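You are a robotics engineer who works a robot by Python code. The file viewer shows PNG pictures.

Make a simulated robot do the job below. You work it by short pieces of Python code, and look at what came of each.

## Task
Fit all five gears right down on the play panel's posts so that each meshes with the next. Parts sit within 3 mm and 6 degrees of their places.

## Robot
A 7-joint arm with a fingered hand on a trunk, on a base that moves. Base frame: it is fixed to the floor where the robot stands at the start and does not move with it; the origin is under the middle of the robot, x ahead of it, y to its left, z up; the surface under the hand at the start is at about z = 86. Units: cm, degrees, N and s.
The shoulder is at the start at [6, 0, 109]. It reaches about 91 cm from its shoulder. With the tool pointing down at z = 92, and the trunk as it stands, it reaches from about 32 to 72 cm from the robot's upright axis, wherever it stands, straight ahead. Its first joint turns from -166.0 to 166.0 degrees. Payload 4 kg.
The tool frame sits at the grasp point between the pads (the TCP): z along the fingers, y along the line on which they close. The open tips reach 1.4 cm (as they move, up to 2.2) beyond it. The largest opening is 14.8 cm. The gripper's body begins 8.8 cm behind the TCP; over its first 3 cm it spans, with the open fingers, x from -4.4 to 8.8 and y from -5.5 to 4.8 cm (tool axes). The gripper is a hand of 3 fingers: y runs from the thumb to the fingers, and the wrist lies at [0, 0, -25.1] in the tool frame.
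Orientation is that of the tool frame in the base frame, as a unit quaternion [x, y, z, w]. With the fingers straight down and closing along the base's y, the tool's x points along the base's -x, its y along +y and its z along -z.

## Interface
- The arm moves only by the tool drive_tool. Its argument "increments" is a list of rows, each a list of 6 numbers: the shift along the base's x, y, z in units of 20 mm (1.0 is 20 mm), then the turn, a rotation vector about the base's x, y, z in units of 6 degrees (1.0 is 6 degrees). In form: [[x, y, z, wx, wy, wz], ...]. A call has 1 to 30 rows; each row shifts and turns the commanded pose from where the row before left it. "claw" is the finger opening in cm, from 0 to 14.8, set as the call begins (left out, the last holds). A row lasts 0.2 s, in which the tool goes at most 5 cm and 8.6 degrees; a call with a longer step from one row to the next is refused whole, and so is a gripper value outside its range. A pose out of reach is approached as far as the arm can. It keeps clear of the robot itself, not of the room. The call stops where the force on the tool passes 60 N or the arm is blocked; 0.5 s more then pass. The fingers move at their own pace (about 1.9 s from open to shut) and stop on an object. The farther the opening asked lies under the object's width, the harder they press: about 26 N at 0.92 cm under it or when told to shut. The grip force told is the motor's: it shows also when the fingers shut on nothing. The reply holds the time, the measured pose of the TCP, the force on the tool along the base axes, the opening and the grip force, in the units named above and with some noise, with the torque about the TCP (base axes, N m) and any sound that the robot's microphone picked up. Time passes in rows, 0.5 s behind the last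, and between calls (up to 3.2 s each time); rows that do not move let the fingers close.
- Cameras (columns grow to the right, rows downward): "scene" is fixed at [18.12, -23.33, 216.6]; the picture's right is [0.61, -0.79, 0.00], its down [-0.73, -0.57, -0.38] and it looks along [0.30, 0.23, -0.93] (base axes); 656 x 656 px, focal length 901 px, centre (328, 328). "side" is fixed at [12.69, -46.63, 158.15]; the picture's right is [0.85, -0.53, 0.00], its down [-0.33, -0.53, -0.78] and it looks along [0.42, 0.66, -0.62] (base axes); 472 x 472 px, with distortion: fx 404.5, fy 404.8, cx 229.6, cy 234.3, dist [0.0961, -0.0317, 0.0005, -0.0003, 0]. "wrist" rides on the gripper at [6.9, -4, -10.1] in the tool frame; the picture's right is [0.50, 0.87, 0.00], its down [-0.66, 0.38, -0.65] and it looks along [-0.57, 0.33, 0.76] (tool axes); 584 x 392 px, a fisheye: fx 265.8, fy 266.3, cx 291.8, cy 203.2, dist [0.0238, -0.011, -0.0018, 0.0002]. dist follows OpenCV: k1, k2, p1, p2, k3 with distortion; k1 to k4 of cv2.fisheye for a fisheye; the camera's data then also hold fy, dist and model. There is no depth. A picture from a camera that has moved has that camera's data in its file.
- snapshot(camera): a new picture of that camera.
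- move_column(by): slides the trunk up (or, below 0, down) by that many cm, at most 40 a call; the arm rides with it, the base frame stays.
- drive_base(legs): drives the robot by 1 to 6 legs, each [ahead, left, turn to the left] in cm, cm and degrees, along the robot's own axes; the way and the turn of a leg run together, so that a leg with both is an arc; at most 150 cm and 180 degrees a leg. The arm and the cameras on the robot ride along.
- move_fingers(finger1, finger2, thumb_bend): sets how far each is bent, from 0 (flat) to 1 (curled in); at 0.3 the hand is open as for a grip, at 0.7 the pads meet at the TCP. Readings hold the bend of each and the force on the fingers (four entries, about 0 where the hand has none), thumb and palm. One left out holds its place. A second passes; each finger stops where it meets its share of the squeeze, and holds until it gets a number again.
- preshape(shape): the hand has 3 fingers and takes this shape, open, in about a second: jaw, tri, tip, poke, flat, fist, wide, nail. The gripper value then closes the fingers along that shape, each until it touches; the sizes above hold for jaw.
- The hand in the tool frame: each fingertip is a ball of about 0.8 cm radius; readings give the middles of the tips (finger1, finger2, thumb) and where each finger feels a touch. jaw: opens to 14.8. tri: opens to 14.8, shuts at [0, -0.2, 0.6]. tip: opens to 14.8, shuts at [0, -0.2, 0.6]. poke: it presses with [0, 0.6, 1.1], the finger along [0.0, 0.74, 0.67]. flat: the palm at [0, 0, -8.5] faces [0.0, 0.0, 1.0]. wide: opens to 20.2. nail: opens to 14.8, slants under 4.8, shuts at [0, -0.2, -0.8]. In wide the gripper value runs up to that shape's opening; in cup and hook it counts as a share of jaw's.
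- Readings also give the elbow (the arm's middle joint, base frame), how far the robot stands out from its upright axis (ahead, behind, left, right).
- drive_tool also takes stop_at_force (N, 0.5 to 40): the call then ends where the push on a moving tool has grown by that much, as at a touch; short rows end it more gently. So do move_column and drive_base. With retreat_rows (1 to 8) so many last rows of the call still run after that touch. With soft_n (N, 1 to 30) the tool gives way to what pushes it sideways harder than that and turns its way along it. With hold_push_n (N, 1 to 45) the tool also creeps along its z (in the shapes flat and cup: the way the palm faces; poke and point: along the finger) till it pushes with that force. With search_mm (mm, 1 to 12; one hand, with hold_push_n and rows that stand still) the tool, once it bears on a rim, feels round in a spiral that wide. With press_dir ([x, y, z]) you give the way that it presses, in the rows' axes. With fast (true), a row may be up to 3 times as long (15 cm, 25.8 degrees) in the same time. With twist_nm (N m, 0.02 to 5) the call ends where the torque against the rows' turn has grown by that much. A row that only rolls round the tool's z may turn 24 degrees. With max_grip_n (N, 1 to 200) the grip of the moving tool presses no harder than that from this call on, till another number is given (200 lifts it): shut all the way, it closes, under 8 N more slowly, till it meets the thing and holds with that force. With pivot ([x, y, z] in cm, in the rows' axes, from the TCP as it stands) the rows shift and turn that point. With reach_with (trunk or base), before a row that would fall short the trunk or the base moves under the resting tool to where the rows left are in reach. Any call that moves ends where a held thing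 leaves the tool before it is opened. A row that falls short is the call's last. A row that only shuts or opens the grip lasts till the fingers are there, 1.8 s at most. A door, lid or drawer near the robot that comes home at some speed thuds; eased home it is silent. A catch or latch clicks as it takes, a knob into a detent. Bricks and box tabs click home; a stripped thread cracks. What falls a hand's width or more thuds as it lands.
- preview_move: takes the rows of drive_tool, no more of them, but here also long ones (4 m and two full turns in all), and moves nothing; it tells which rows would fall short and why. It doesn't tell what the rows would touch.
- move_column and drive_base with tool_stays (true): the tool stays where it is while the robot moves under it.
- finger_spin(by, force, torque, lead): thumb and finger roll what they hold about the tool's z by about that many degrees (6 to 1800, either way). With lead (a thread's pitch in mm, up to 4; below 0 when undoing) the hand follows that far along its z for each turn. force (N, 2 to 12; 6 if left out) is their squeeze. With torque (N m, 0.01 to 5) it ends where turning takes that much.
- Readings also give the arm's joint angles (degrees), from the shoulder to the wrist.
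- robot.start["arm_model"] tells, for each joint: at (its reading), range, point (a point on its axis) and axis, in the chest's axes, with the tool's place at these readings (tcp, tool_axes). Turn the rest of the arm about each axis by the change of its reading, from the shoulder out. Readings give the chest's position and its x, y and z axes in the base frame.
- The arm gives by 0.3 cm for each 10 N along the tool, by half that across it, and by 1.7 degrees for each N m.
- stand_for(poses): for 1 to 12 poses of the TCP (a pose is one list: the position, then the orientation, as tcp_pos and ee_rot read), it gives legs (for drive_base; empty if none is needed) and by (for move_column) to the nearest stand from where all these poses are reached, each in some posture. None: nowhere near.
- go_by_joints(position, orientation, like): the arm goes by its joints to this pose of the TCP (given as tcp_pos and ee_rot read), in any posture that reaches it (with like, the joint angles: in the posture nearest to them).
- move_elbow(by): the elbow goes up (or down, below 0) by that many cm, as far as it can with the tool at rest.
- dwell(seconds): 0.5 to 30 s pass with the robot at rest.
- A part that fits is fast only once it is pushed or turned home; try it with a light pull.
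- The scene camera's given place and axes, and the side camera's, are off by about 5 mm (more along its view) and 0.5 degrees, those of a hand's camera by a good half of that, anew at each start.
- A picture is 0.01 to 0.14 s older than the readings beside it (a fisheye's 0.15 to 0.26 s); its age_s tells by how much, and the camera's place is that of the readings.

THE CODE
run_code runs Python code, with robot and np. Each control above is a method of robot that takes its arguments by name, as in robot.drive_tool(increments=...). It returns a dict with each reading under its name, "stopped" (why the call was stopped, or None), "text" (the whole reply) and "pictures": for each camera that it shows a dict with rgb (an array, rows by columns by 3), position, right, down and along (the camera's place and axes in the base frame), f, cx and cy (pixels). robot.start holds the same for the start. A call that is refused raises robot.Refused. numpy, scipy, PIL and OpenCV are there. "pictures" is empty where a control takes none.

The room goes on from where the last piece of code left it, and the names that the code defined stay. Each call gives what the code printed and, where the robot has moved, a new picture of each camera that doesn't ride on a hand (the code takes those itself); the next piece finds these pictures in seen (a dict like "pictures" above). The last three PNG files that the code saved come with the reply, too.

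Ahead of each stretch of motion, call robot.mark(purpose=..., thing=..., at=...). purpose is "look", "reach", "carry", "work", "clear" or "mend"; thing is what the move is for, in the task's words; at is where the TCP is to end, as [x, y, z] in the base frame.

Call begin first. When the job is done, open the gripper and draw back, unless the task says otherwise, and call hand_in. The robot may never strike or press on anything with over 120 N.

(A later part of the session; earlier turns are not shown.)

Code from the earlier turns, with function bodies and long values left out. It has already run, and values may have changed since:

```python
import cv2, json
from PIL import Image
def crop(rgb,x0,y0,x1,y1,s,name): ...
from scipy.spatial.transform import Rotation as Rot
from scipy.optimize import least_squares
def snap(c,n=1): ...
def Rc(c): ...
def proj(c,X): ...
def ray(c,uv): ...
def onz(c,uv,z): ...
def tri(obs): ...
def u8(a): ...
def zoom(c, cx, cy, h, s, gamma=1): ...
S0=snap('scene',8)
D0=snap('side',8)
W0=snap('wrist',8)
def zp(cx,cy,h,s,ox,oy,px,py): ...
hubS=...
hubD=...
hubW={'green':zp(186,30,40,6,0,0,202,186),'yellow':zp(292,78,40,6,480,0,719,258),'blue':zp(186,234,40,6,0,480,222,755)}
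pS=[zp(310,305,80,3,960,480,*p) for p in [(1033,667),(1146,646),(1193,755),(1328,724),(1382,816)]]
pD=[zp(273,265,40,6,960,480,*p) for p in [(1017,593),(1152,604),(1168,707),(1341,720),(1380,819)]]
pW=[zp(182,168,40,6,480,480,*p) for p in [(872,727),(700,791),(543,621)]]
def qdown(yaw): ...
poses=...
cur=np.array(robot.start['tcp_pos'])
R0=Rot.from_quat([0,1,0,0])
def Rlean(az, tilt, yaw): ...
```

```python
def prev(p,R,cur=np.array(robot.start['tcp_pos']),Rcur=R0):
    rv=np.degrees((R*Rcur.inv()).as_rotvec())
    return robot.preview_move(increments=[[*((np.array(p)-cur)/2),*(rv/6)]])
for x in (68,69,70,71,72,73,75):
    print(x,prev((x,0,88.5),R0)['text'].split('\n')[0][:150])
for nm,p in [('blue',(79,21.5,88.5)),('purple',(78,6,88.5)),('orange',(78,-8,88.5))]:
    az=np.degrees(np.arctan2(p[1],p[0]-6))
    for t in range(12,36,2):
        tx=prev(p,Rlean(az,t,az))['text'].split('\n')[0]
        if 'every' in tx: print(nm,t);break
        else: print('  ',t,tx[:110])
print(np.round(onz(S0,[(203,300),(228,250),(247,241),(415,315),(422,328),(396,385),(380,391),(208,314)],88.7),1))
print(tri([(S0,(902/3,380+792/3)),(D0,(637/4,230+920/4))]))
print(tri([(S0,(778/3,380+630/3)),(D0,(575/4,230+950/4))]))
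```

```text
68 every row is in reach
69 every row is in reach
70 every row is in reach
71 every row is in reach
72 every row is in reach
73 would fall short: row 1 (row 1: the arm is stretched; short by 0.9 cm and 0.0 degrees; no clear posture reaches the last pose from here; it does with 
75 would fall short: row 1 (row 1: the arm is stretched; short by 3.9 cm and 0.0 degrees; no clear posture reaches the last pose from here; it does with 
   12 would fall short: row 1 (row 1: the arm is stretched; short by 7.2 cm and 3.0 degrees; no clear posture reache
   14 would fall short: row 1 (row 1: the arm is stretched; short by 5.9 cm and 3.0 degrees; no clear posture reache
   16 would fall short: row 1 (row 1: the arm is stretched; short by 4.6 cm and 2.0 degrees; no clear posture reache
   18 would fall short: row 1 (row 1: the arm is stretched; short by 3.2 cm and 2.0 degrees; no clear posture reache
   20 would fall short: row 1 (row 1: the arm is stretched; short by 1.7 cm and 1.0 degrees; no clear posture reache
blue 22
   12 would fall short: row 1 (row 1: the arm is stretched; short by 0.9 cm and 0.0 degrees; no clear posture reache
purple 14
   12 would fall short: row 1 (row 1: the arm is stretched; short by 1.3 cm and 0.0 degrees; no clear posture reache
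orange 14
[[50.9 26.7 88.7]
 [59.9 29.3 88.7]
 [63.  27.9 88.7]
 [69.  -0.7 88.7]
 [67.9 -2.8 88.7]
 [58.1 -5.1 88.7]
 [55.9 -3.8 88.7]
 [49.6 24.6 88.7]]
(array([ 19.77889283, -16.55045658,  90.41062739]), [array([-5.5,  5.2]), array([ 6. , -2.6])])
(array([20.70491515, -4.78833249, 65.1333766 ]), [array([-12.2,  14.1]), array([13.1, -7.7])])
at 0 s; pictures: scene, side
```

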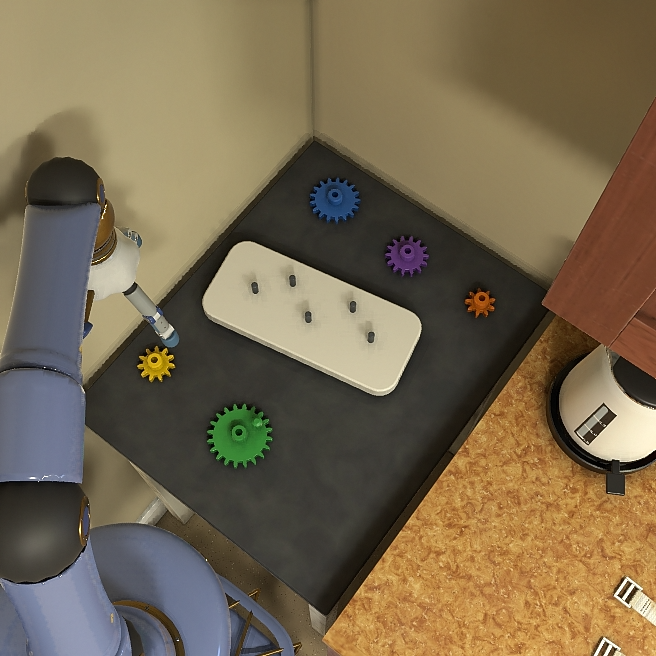

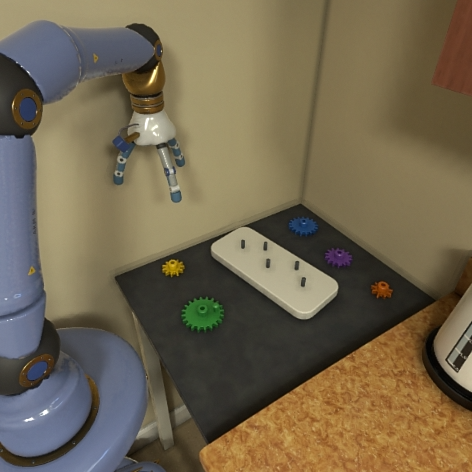

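```python
print('baseboard floor line',np.round(onz(S0,[(465/3,380+430/3),(502/3,380+392/3)],0),1), np.round(onz(D0,[(545/4,230+870/4),(625/4,230+830/4),(700/4,230+795/4),(765/4,230+750/4)],0),1))
# vertical wall corner: intersect the two planes
def plane(c,a,b):
    d=ray(c,[a,b]); n=np.cross(d[0],d[1]); n/=np.linalg.norm(n); return n,n@c['position']
n1,d1=plane(S0,(313,125),(311,5)); n2,d2=plane(D0,(304,190),(328,5))
for z in (95,110,130): print(z,np.linalg.solve([n1[:2],n2[:2]],[d1-n1[2]*z,d2-n2[2]*z]))
st=robot.start
def tipsW(r): return np.array(r['tcp_pos'])+Rot.from_quat(r['ee_rot']).apply(np.array(r['fingertips']))
T=tipsW(st); print(T)
def overlay(c,cx,cy,h,s,pts=(),curves=(),gamma=.8):
    im=zoom(c,cx,cy,h,s,gamma).copy()
    f=lambda X: (proj(c,X)-[cx,cy])*s+h*s
    for X in pts:
        for u in f(X): cv2.drawMarker(im,(int(round(u[0])),int(round(u[1]))),(255,0,0),cv2.MARKER_CROSS,9,1)
    for X in curves:
        cv2.polylines(im,[np.round(f(X)*16).astype(np.int32)],True,(255,40,40),1,cv2.LINE_AA,4)
    return im
def ball(c,X,r):
    d=np.array(X)-c['position']; L=np.linalg.norm(d); d/=L; a=np.cross(d,[0.3,0.2,1]); a/=np.linalg.norm(a); b=np.cross(d,a); t=np.linspace(0,2*np.pi,40)
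    rr=r*L/np.sqrt(L*L-r*r)
    return X+rr*(np.outer(np.cos(t),a)+np.outer(np.sin(t),b))
a=overlay(S0,140,300,60,8,[T],[ball(S0,x,.8) for x in T])
b=overlay(D0,150,160,60,8,[T],[ball(D0,x,.8) for x in T])
Image.fromarray(np.hstack([a,b])).save('a.png')
Image.fromarray(overlay(W0,292,196,292,2,[T],[ball(W0,x,.8) for x in T])[192:192+784]).save('b.png')
```

```text
baseboard floor line [[22.5 32.4  0. ]
 [26.6 32.1  0. ]] [[21.6 32.6  0. ]
 [29.3 31.8  0. ]
 [36.7 30.9  0. ]
 [44.  31.4  0. ]]
95 [105.44455654  48.38586253]
110 [103.87661777  47.00417318]
130 [101.78603276  45.16192073]
[[ 32.44175429  29.18571175 113.43      ]
 [ 46.64184589  29.15411185 113.46      ]
 [ 39.58654002  16.79997654 113.52      ]]
at 0 s; pictures: a.png, b.png
```

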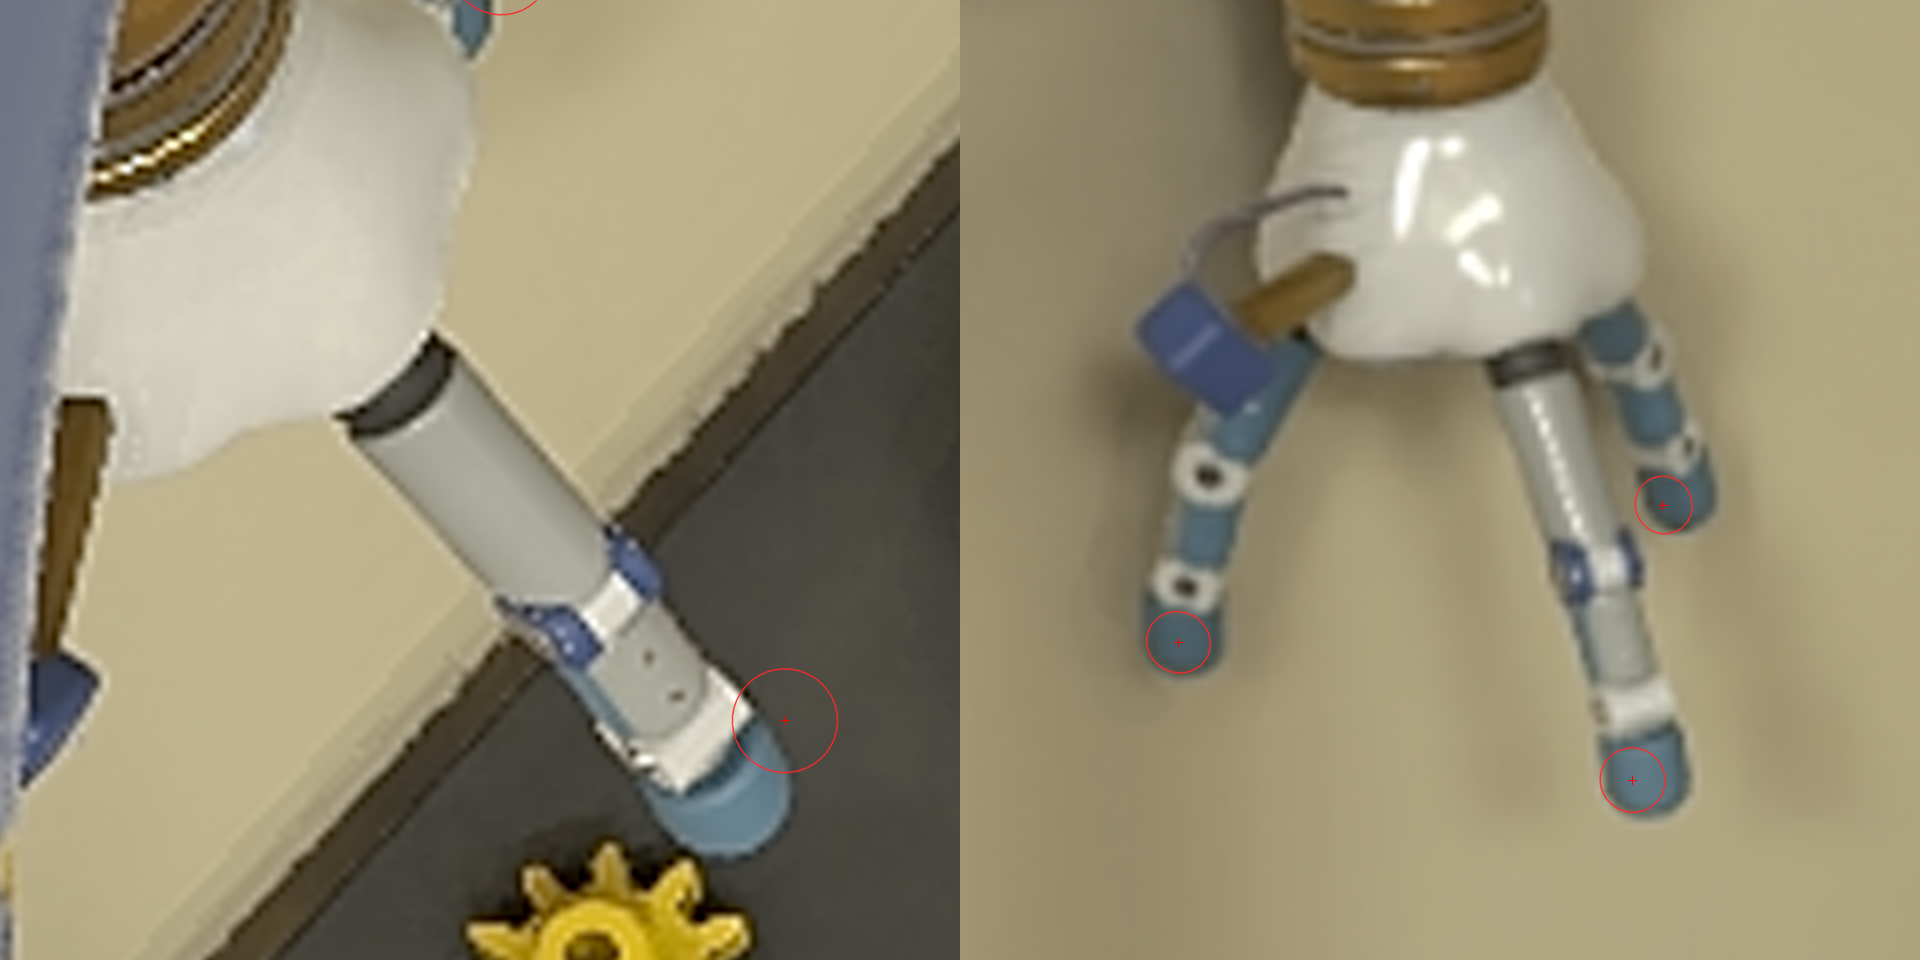

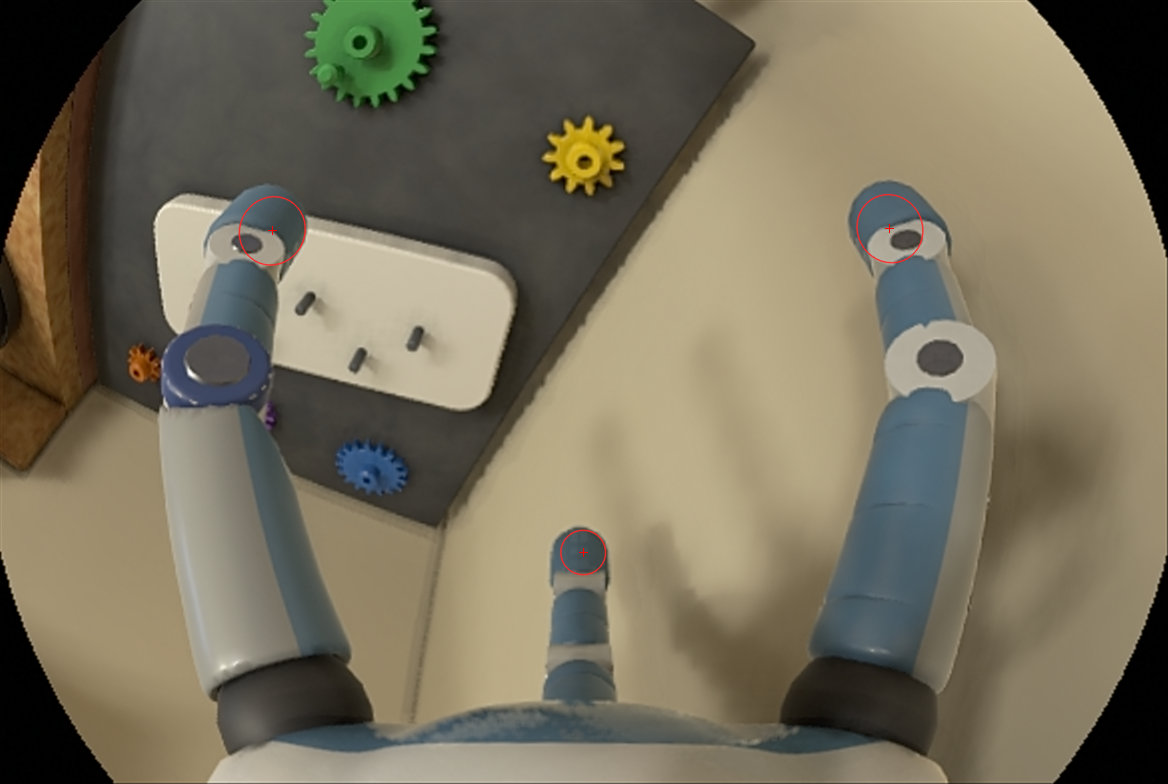

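```python
def adj(c,p):
    c=dict(c); R=Rot.from_rotvec(np.radians(p[3:6])).as_matrix()@Rc(c)
    c['position']=c['position']+np.array(p[:3])@Rc(c); c['right'],c['down'],c['along']=R; return c
for c in (S0,D0,W0):
    U,_,Vt=np.linalg.svd(Rc(c)); c['right'],c['down'],c['along']=U@Vt
CAM={'S':S0,'D':D0,'W0':W0}
OBS=[]  # cam, name, uv, sigma
for g in hubS:
    OBS+=[('S',g,hubS[g],.3),('D',g,hubD[g],.3)]
    if g in hubW: OBS.append(('W0',g,hubW[g],.3))
for i in range(5):
    OBS+=[('S','p%d'%i,pS[i],.3),('D','p%d'%i,pD[i],.3)]
    if i<3: OBS.append(('W0','p%d'%i,pW[i],.4))
OBS+=[('S','tc',(315,139),1),('D','tc',(140+645/4,200+16/4),.7),('W0','tc',(439/2,526/2),.7),('D','tn',(461/4,230+188/4),.7),('W0','tn',(756/2,44/2),.7)]
FIX={'t0':T[0],'t1':T[1],'t2':T[2]}
OBS+=[('S','t2',zp(140,300,60,8,0,0,724,792),1.),('D','t0',zp(150,160,60,8,960,0,1183,642),.6),('D','t1',zp(150,160,60,8,960,0,1679,496),.6),('D','t2',zp(150,160,60,8,960,0,1644,778),.6),
      ('W0','t0',(888/2,221/2),2),('W0','t1',(580/2,553/2),1.5),('W0','t2',(268/2,224/2),2)]
def BA(extra=None,verbose=True):
    names=sorted({o[1] for o in OBS}-set(FIX))
    X0=[tri([(CAM[o[0]],np.array(o[2])) for o in OBS if o[1]==n])[0] for n in names]
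    def unpack(x):
        cams={k:adj(c,x[0:6] if k=='S' else x[6:12] if k=='D' else x[12:18]) for k,c in CAM.items()}
        pts=dict(zip(names,x[18:].reshape(-1,3))); pts.update(FIX); return cams,pts
    def f(x):
        cams,pts=unpack(x); r=[]
        for k,n,uv,s in OBS: r+=list((proj(cams[k],pts[n])[0]-uv)/s)
        r+=list(x[:18]/np.array([.4,.4,.7,.4,.4,.4]*2+[.2,.2,.3,.25,.25,.25]))
        hz=np.array([pts[g][2] for g in hubS]); r+=list((hz-hz.mean())/.03)
        pz=np.array([pts['p%d'%i][2] for i in range(5)]); r+=list((pz-pz.mean())/.03)
        r+=[(pts['tc'][2]-pts['tn'][2])/.05]
        if extra: r+=extra(cams,pts)
        return np.array(r)
    s=least_squares(f,np.r_[np.zeros(18),np.ravel(X0)]); cams,pts=unpack(s.x)
    sd=np.sqrt(np.diag(np.linalg.inv(s.jac.T@s.jac)))
    if verbose:
        print('cost',2*s.cost,len(s.fun)-len(s.x)); print(np.round(s.x[:18].reshape(3,6),2))
        for i,n in enumerate(names): print(n,np.round(pts[n],2),np.round(sd[18+3*i:21+3*i],2))
    return s.x[:18],cams,pts
cal,cams,pts=BA()
for k,n,uv,s in OBS: print(k,n,np.round(proj(cams[k],pts[n])[0]-uv,1),end='; ')
```

```text
cost 24.932500467366104 51
[[-0.17 -0.43  0.66 -0.25 -0.6  -0.35]
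 [-0.02 -0.11  0.49  0.11  0.24 -0.1 ]
 [ 0.07  0.07  0.08  0.09 -0.22 -0.07]]
blue [80.36 21.84 88.27] [0.27 0.16 0.22]
green [39.87  8.81 88.26] [0.1  0.11 0.21]
orange [79.59 -7.49 88.27] [0.29 0.18 0.22]
p0 [58.87 21.08 89.83] [0.16 0.12 0.21]
p1 [63.35 17.24 89.83] [0.18 0.12 0.21]
p2 [60.01 11.56 89.83] [0.17 0.12 0.21]
p3 [65.55  7.15 89.83] [0.2  0.13 0.21]
p4 [63.16  1.96 89.83] [0.19 0.14 0.21]
purple [79.22  6.4  88.27] [0.27 0.16 0.22]
tc [88.66 32.37 84.95] [0.39 0.25 0.32]
tn [27.37 32.12 84.96] [0.13 0.2  0.32]
yellow [40.84 26.12 88.27] [0.09 0.12 0.21]
S green [-0.  -0.2]; D green [ 0.1 -0.1]; W0 green [-0.1 -0.2]; S blue [0.2 0.2]; D blue [0.  0.1]; W0 blue [0.3 0.2]; S purple [-0.  0.]; D purple [ 0.1 -0. ]; S yellow [0.  0.1]; D yellow [ 0.1 -0. ]; W0 yellow [0.1 0. ]; S orange [-0. -0.]; D orange [0. 0.]; S p0 [0.1 0.1]; D p0 [-0.  -0.2]; W0 p0 [ 0.1 -0.1]; S p1 [-0. -0.]; D p1 [0. 0.]; W0 p1 [-0. -0.]; S p2 [ 0.  -0.1]; D p2 [-0.1  0. ]; W0 p2 [-0.1 -0.1]; S p3 [-0. -0.]; D p3 [0.1 0. ]; S p4 [ 0. -0.]; D p4 [-0.1  0.1]; S tc [-0.4 -0.3]; D tc [-0.5 -0.1]; W0 tc [-0.7  0.1]; D tn [-0.6  0.6]; W0 tn [-0.2  0.4]; S t2 [-1.6 -0.5]; D t0 [ 0.5 -0.4]; D t1 [-0.6  0.5]; D t2 [-0.1 -0.1]; W0 t0 [-0.8  1. ]; W0 t1 [-0.5 -1.6]; W0 t2 [-1.1  1.1];
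at 0 s; pictures: none, as the robot has not moved
```

```python
S,D,Wc=cams['S'],cams['D'],cams['W0']
pl=[plane(S,(313,125),(311,5)),plane(D,(304,190),(328,5)),plane(Wc,(441/2,540/2),(413/2,715/2))]
for z in (88,95,110):
    print(z,np.linalg.lstsq([n[:2] for n,d in pl],[d-n[2]*z for n,d in pl],rcond=None)[0])
print('baseboard floor line',np.round(onz(S,[(465/3,380+430/3),(502/3,380+392/3)],0),1), np.round(onz(D,[(545/4,230+870/4),(625/4,230+830/4),(700/4,230+795/4),(765/4,230+750/4)],0),1))
t=np.linspace(0,2*np.pi,60)
def circ(c,r,z=None):
    c=np.array(c,float); 
    if z is not None: c=np.r_[c[:2],z]
    return c+r*np.c_[np.cos(t),np.sin(t),0*t]
Wp=np.array([39.59,25.07,139.2])
a=overlay(S,70,200,70,6,[Wp],[ball(S,Wp,4),ball(S,Wp,6)])
b=overlay(D,140,65,70,6,[Wp],[ball(D,Wp,4),ball(D,Wp,6)])
Image.fromarray(np.hstack([a,b])).save('a.png')
ims=[]
for c,h,s in((Wc,30,10),(D,20,15),(S,30,10)):
  row=[]
  for g,N in (('yellow',11),('green',20),('blue',17)):
    X=pts[g]; u=proj(c,X-[0,0,1.5])[0]
    row.append(overlay(c,u[0],u[1],h,s,[],[circ(X,1.15),circ(X,.5),circ(X,1.15,X[2]-2),circ(X,.225*(N+2),X[2]-2),circ(X,.225*(N+2),X[2]-3)]))
  ims.append(np.hstack(row))
Image.fromarray(np.vstack(ims)).save('b.png')
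```

```text
88 [90.176986   33.58602703]
95 [90.23516903 33.68881573]
110 [90.35984693 33.90907725]
baseboard floor line [[25.2 32.   0. ]
 [29.2 31.7  0. ]] [[21.  32.9  0. ]
 [28.6 32.2  0. ]
 [36.  31.3  0. ]
 [43.3 31.7  0. ]]
at 0 s; pictures: a.png, b.png
```

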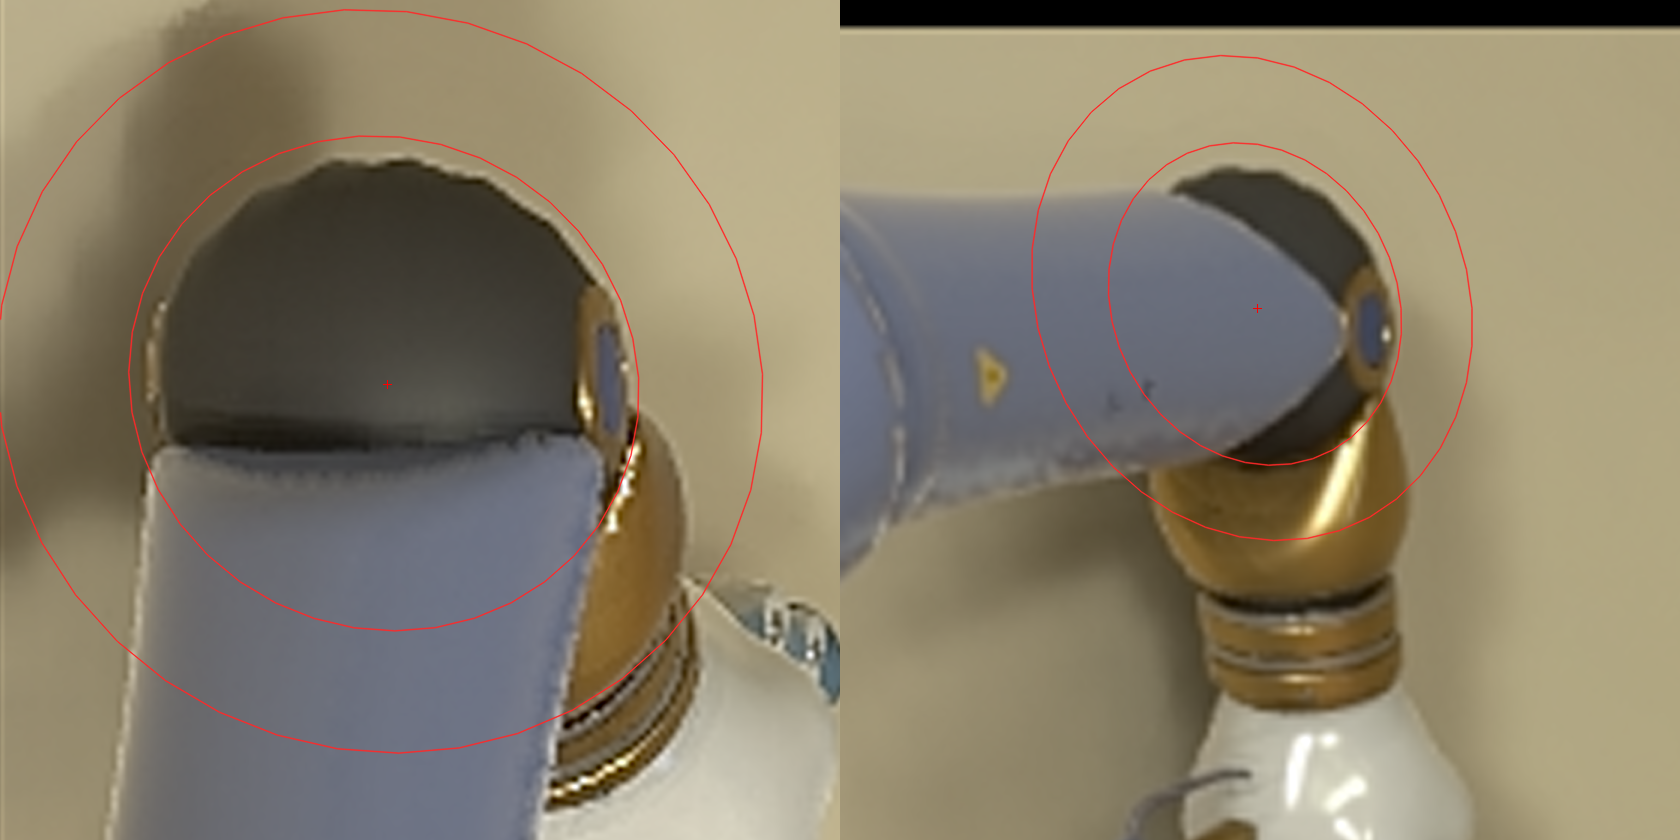

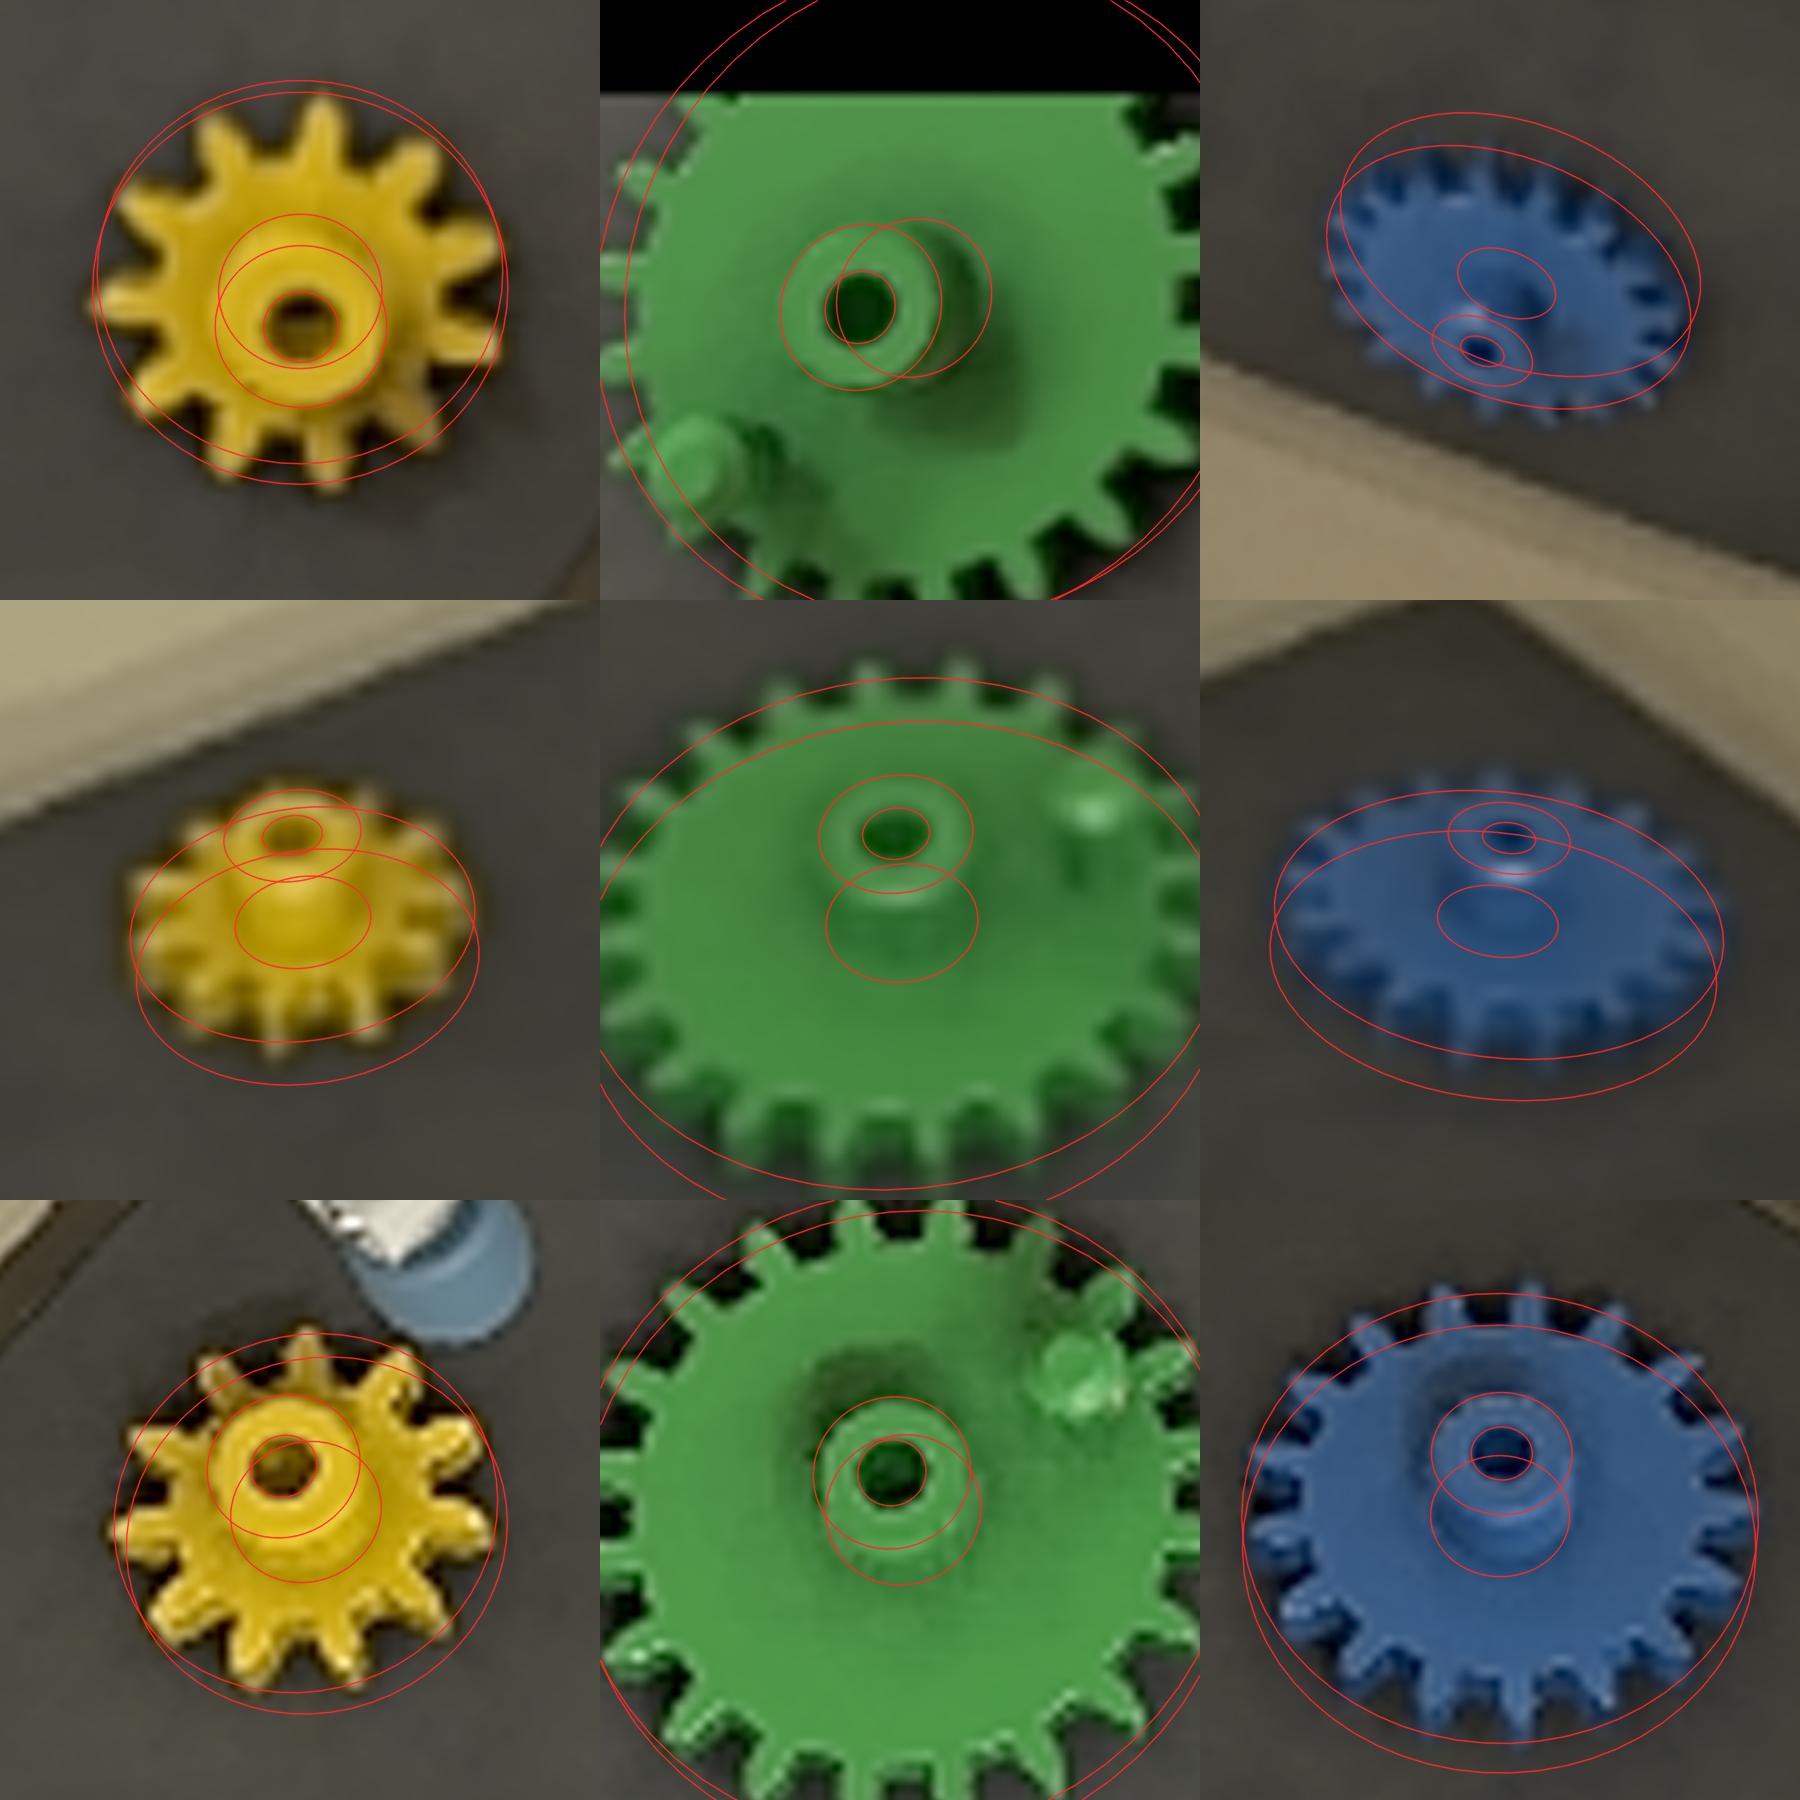

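```python
ST={'r':robot.start}
def show(r):
    ST['r']=r
    print('t',r['clock'],'pos',r['tcp_pos'],'rot',np.round((Rot.from_quat(r['ee_rot'])*R0.inv()).as_rotvec(degrees=True),1),'F',r['force'],'M',r['moment'],'gap',r['finger_gap'],'grip',r['grasp_force'],'stopped',r['stopped'])
    print('   tips',r['fingertips'],'ff',r['finger forces'],'J',r['joint angles'],'elbow',r['elbow'],'out',r['stands out'],'chest',r['chest position'])
    return r
def pose(): return np.array(ST['r']['tcp_pos']),Rot.from_quat(ST['r']['ee_rot'])
def rows_from(ps,Rs):
    rows=[]
    for i in range(1,len(ps)):
        rows.append([*((ps[i]-ps[i-1])/2),*((Rs[i]*Rs[i-1].inv()).as_rotvec(degrees=True)/6)])
    return [[float(v) for v in r] for r in rows]
def path(way,R1=None,n=None,v=3.2,w=6.,rspan=(0,1),start=None):
    # smooth curve (corner-cut polyline), eased in and out
    p0,Ra=start if start else pose(); R1=R1 if R1 is not None else Ra
    Pn=np.array([p0]+[np.array(q,float) for q in way])
    for k in range(4):
        if len(Pn)<3: break
        Q=[Pn[0]]
        for i in range(len(Pn)-1):
            a,b=Pn[i],Pn[i+1]; L=np.linalg.norm(b-a); c=min(.25,2.5/2**k/max(L,1e-6))
            if i>0: Q.append(a+(b-a)*c)
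            if i<len(Pn)-2: Q.append(b-(b-a)*c)
        Q.append(Pn[-1]); Pn=np.array(Q)
    s=np.r_[0,np.cumsum(np.linalg.norm(np.diff(Pn,axis=0),axis=1))]; L=s[-1]
    rv=(R1*Ra.inv()).as_rotvec(); ang=np.degrees(np.linalg.norm(rv))
    if n is None: n=int(max(2,np.ceil(max(L/v,ang/w/(rspan[1]-rspan[0]))*1.3)))
    u=np.linspace(0,1,n+1); e=0.45*u+0.55*(u*u*(3-2*u))
    ps=np.c_[[np.interp(e*L,s,Pn[:,k]) for k in range(3)]].T
    er=np.clip((e-rspan[0])/(rspan[1]-rspan[0]),0,1)
    Rs=[Rot.from_rotvec(rv*x)*Ra for x in er]
    return rows_from(ps,Rs)
def go(way,R1=None,n=None,v=3.2,w=6.,rspan=(0,1),**kw):
    return show(robot.drive_tool(increments=path(way,R1,n,v,w,rspan),**kw))
def wsnap(name,n=6):
    c=snap('wrist',n); U,_,Vt=np.linalg.svd(Rc(c)); c['right'],c['down'],c['along']=U@Vt
    c['read']=ST['r']; CAM[name]=c; return c
robot.mark(purpose='reach',thing='yellow gear',at=[40.84,26.12,89.0])
r=go([(40.84,26.12,94.)],R0,n=9,claw=4.0)
W1=wsnap('W1')
c=adj(W1,cal[12:18]); X=pts['yellow']
Image.fromarray(overlay(c,292,196,292,2,[tipsW(r)],[circ(X,1.15),circ(X,.5)]+[ball(c,x,.8) for x in tipsW(r)])[192:192+784]).save('a.png')
u=proj(c,X-[0,0,1])[0]
Image.fromarray(overlay(c,u[0],u[1],70,7,[],[circ(X,1.15),circ(X,.5),circ(X,2.925,X[2]-1.55)])).save('b.png')
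```

```text
t 2.3 pos [40.81, 26.18, 93.96] rot [0. 0. 0.] F [0.7, -0.2, 0.0] M [0.02, -0.01, 0.0] gap 3.99 grip 0.0 stopped None
   tips [[1.79, 1.02, 0.35], [-1.79, 0.93, 0.37], [-0.01, -2.67, 0.55]] ff [0.0, 0.0, 0.1, 0.0, 0.0, 0.0] J [-22.7, 25.2, 17.4, 108.2, -9.8, 48.0, -44.8] elbow [21.71, 7.71, 137.86] out [46.9, 28.5, 32.9, 26.1] chest [0.07, -0.03, 108.87]
at 2 s; pictures: scene, side, a.png, b.png
```

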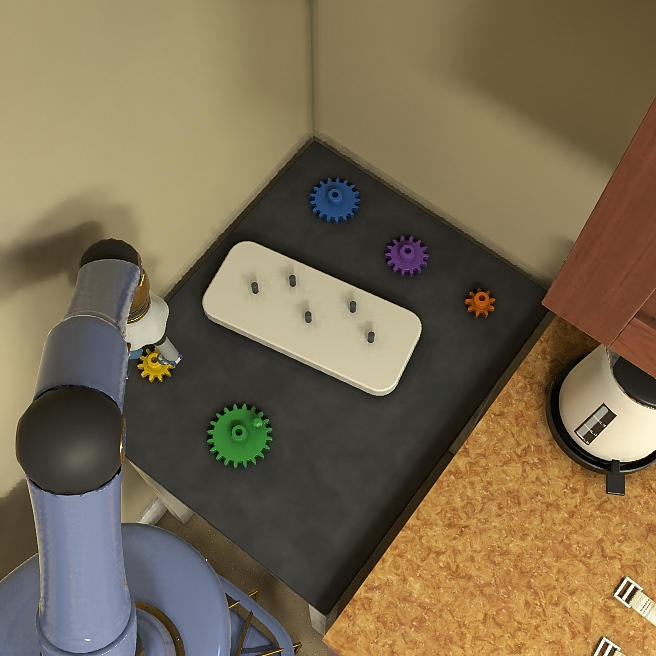

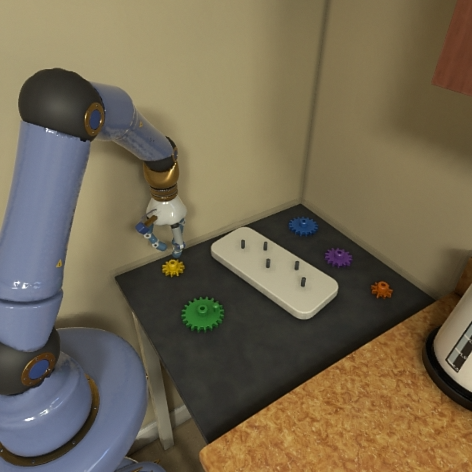

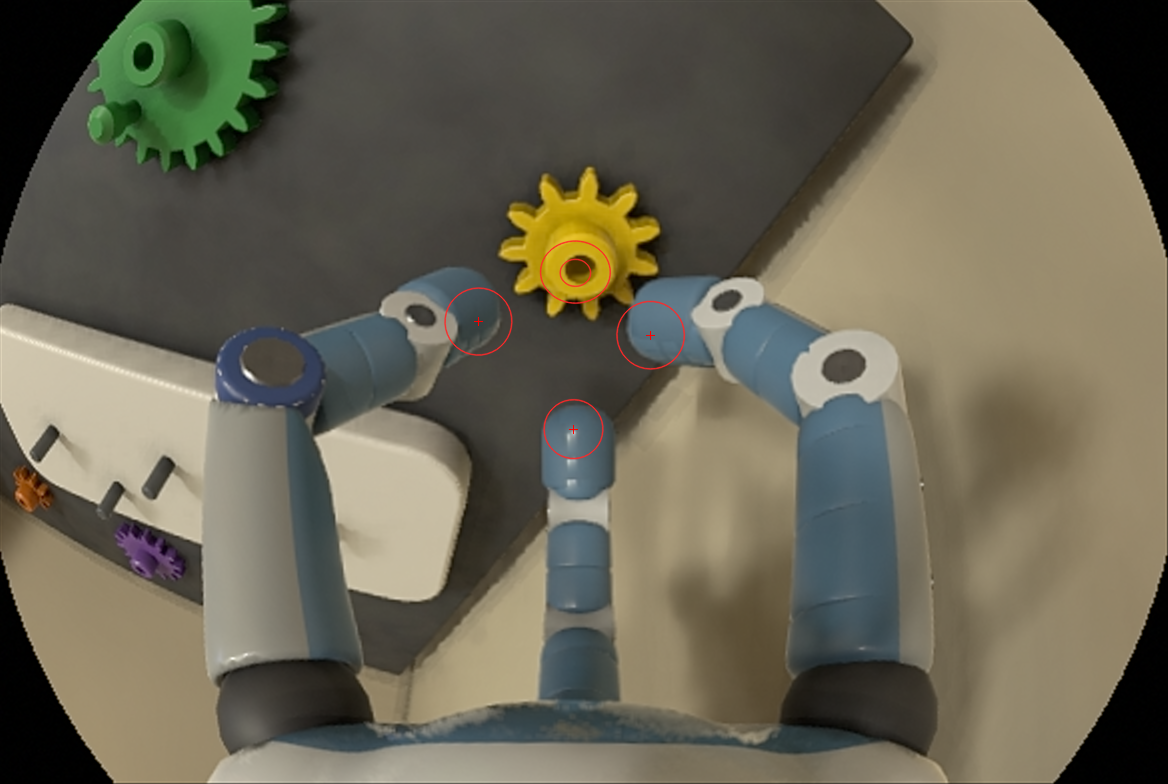

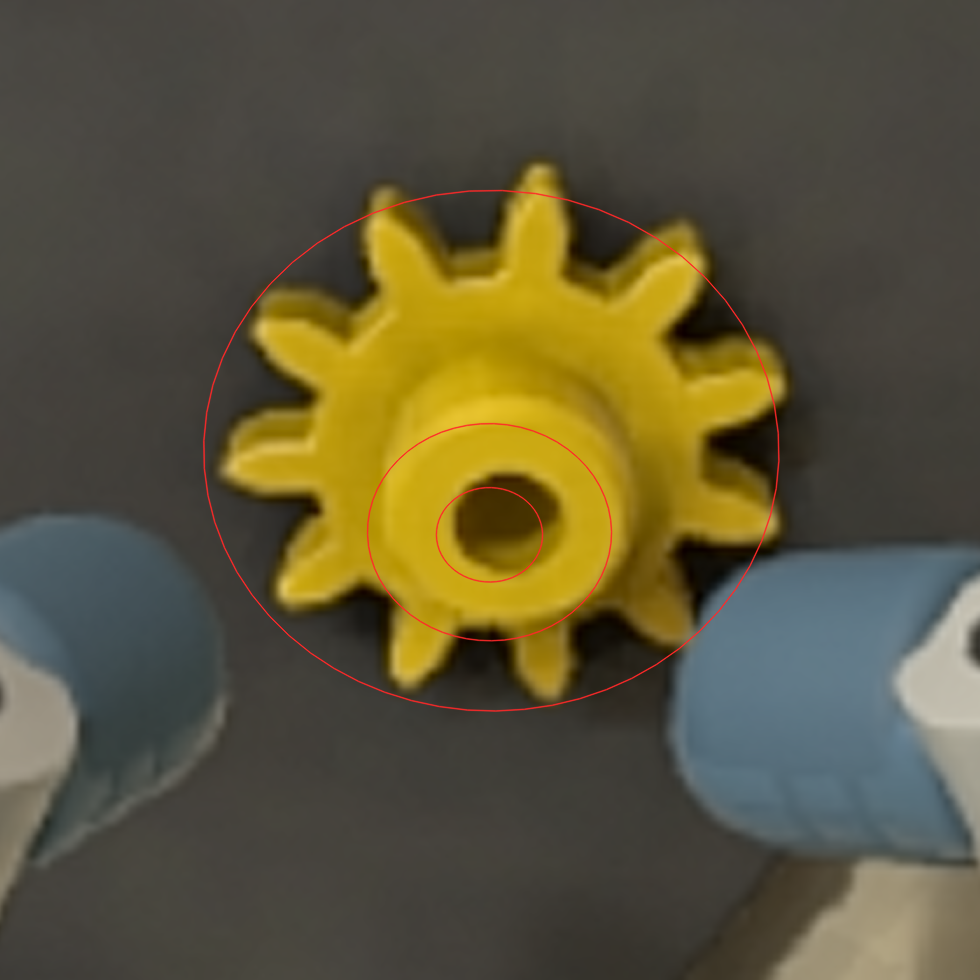

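```python
print(r['text'])
c=adj(W1,cal[12:18]); p,R=pose()
def tool(X): return R.inv().apply(np.array(X)-p)
def infinger(uv,az,off):
    # plane through tool axis at azimuth az, shifted by off toward the camera
    e=np.array([np.cos(np.radians(az)),np.sin(np.radians(az)),0]); n=np.array([-e[1],e[0],0]); o=tool(c['position']); 
    if n@o<0:n=-n
    d=R.inv().apply(ray(c,uv)[0]); t=(off-n@o)/(n@d); X=o+t*d; return np.round([X@e,X[2]],2)
for nm,uv,az,off in [('f1 pip',(843,366),30,1.0),('f1 dip',(727,300),30,.9),('th pip',(270,360),-90,1.1),('th dip',(420,315),-90,.9)]:
    print(nm,infinger(np.array(uv)/2,az,off))
for az,L in ((30,[(730,277),(700,277),(670,278),(645,283),(632,300),(628,325),(635,350),(660,362),(700,365),(760,285),(800,320)]),(-90,[(385,297),(410,280),(440,270),(465,268),(490,280),(499,305),(495,330),(470,350),(445,368)])):
    print([infinger(np.array(uv)/2,az,0).tolist() for uv in L])
D1=snap('side',8); D1.update({k:D0[k] for k in ('right','down','along')}); d1=adj(D1,cal[6:12])
Image.fromarray(overlay(d1,170,240,45,11,[tipsW(r)],[ball(d1,x,.8) for x in tipsW(r)])).save('a.png')
a=zoom(W1,70,35,50,7,.8); b=zoom(W1,50,255,50,7,.8); 
Image.fromarray(np.hstack([a,b])).save('b.png')
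Image.fromarray(zoom(W1,290,170,120,5,.8)).save('c.png')
```

```text
clock: 2.3
tcp_pos: [40.81, 26.18, 93.96]
ee_rot: [0.0, 1.0, 0.0, 0.0]
force: [0.7, -0.2, 0.0]
moment: [0.02, -0.01, 0.0]
finger_gap: 3.99
grasp_force: 0.0
shape: jaw
bend: [0.64, 0.64, 0.58]
finger forces: [0.0, 0.0, 0.1, 0.0, 0.0, 0.0]
fingertips: [[1.79, 1.02, 0.35], [-1.79, 0.93, 0.37], [-0.01, -2.67, 0.55]]
joint angles: [-22.7, 25.2, 17.4, 108.2, -9.8, 48.0, -44.8]
elbow: [21.71, 7.71, 137.86]
joints allow a turn about the tool's z of: [280.0, -170.0]
trunk travel left (down, up): [-52.5, 6.5]
robot x, y, heading: [-0.14, 0.23, 0.1]
stands out: [46.9, 28.5, 32.9, 26.1]
chest position: [0.07, -0.03, 108.87]
chest axes: [[1.0, 0.0, 0.0001], [0.0, 1.0, 0.0], [-0.0001, 0.0, 1.0]]
f1 pip [ 5.32 -4.19]
f1 dip [ 4.06 -1.04]
th pip [ 5.81 -4.41]
th dip [ 3.97 -1.5 ]
[[4.36, 1.24], [3.67, 1.87], [2.91, 2.51], [2.2, 2.87], [1.74, 2.31], [1.53, 1.21], [1.62, 0.04], [2.16, -0.8], [3.0, -1.47], [4.9, 0.36], [5.27, -1.43]]
[[4.89, -0.11], [4.58, 0.97], [4.02, 2.01], [3.44, 2.67], [2.68, 2.64], [2.27, 1.63], [2.21, 0.48], [2.66, -0.66], [3.06, -1.58]]
at 2 s; pictures: a.png, b.png, c.png
```

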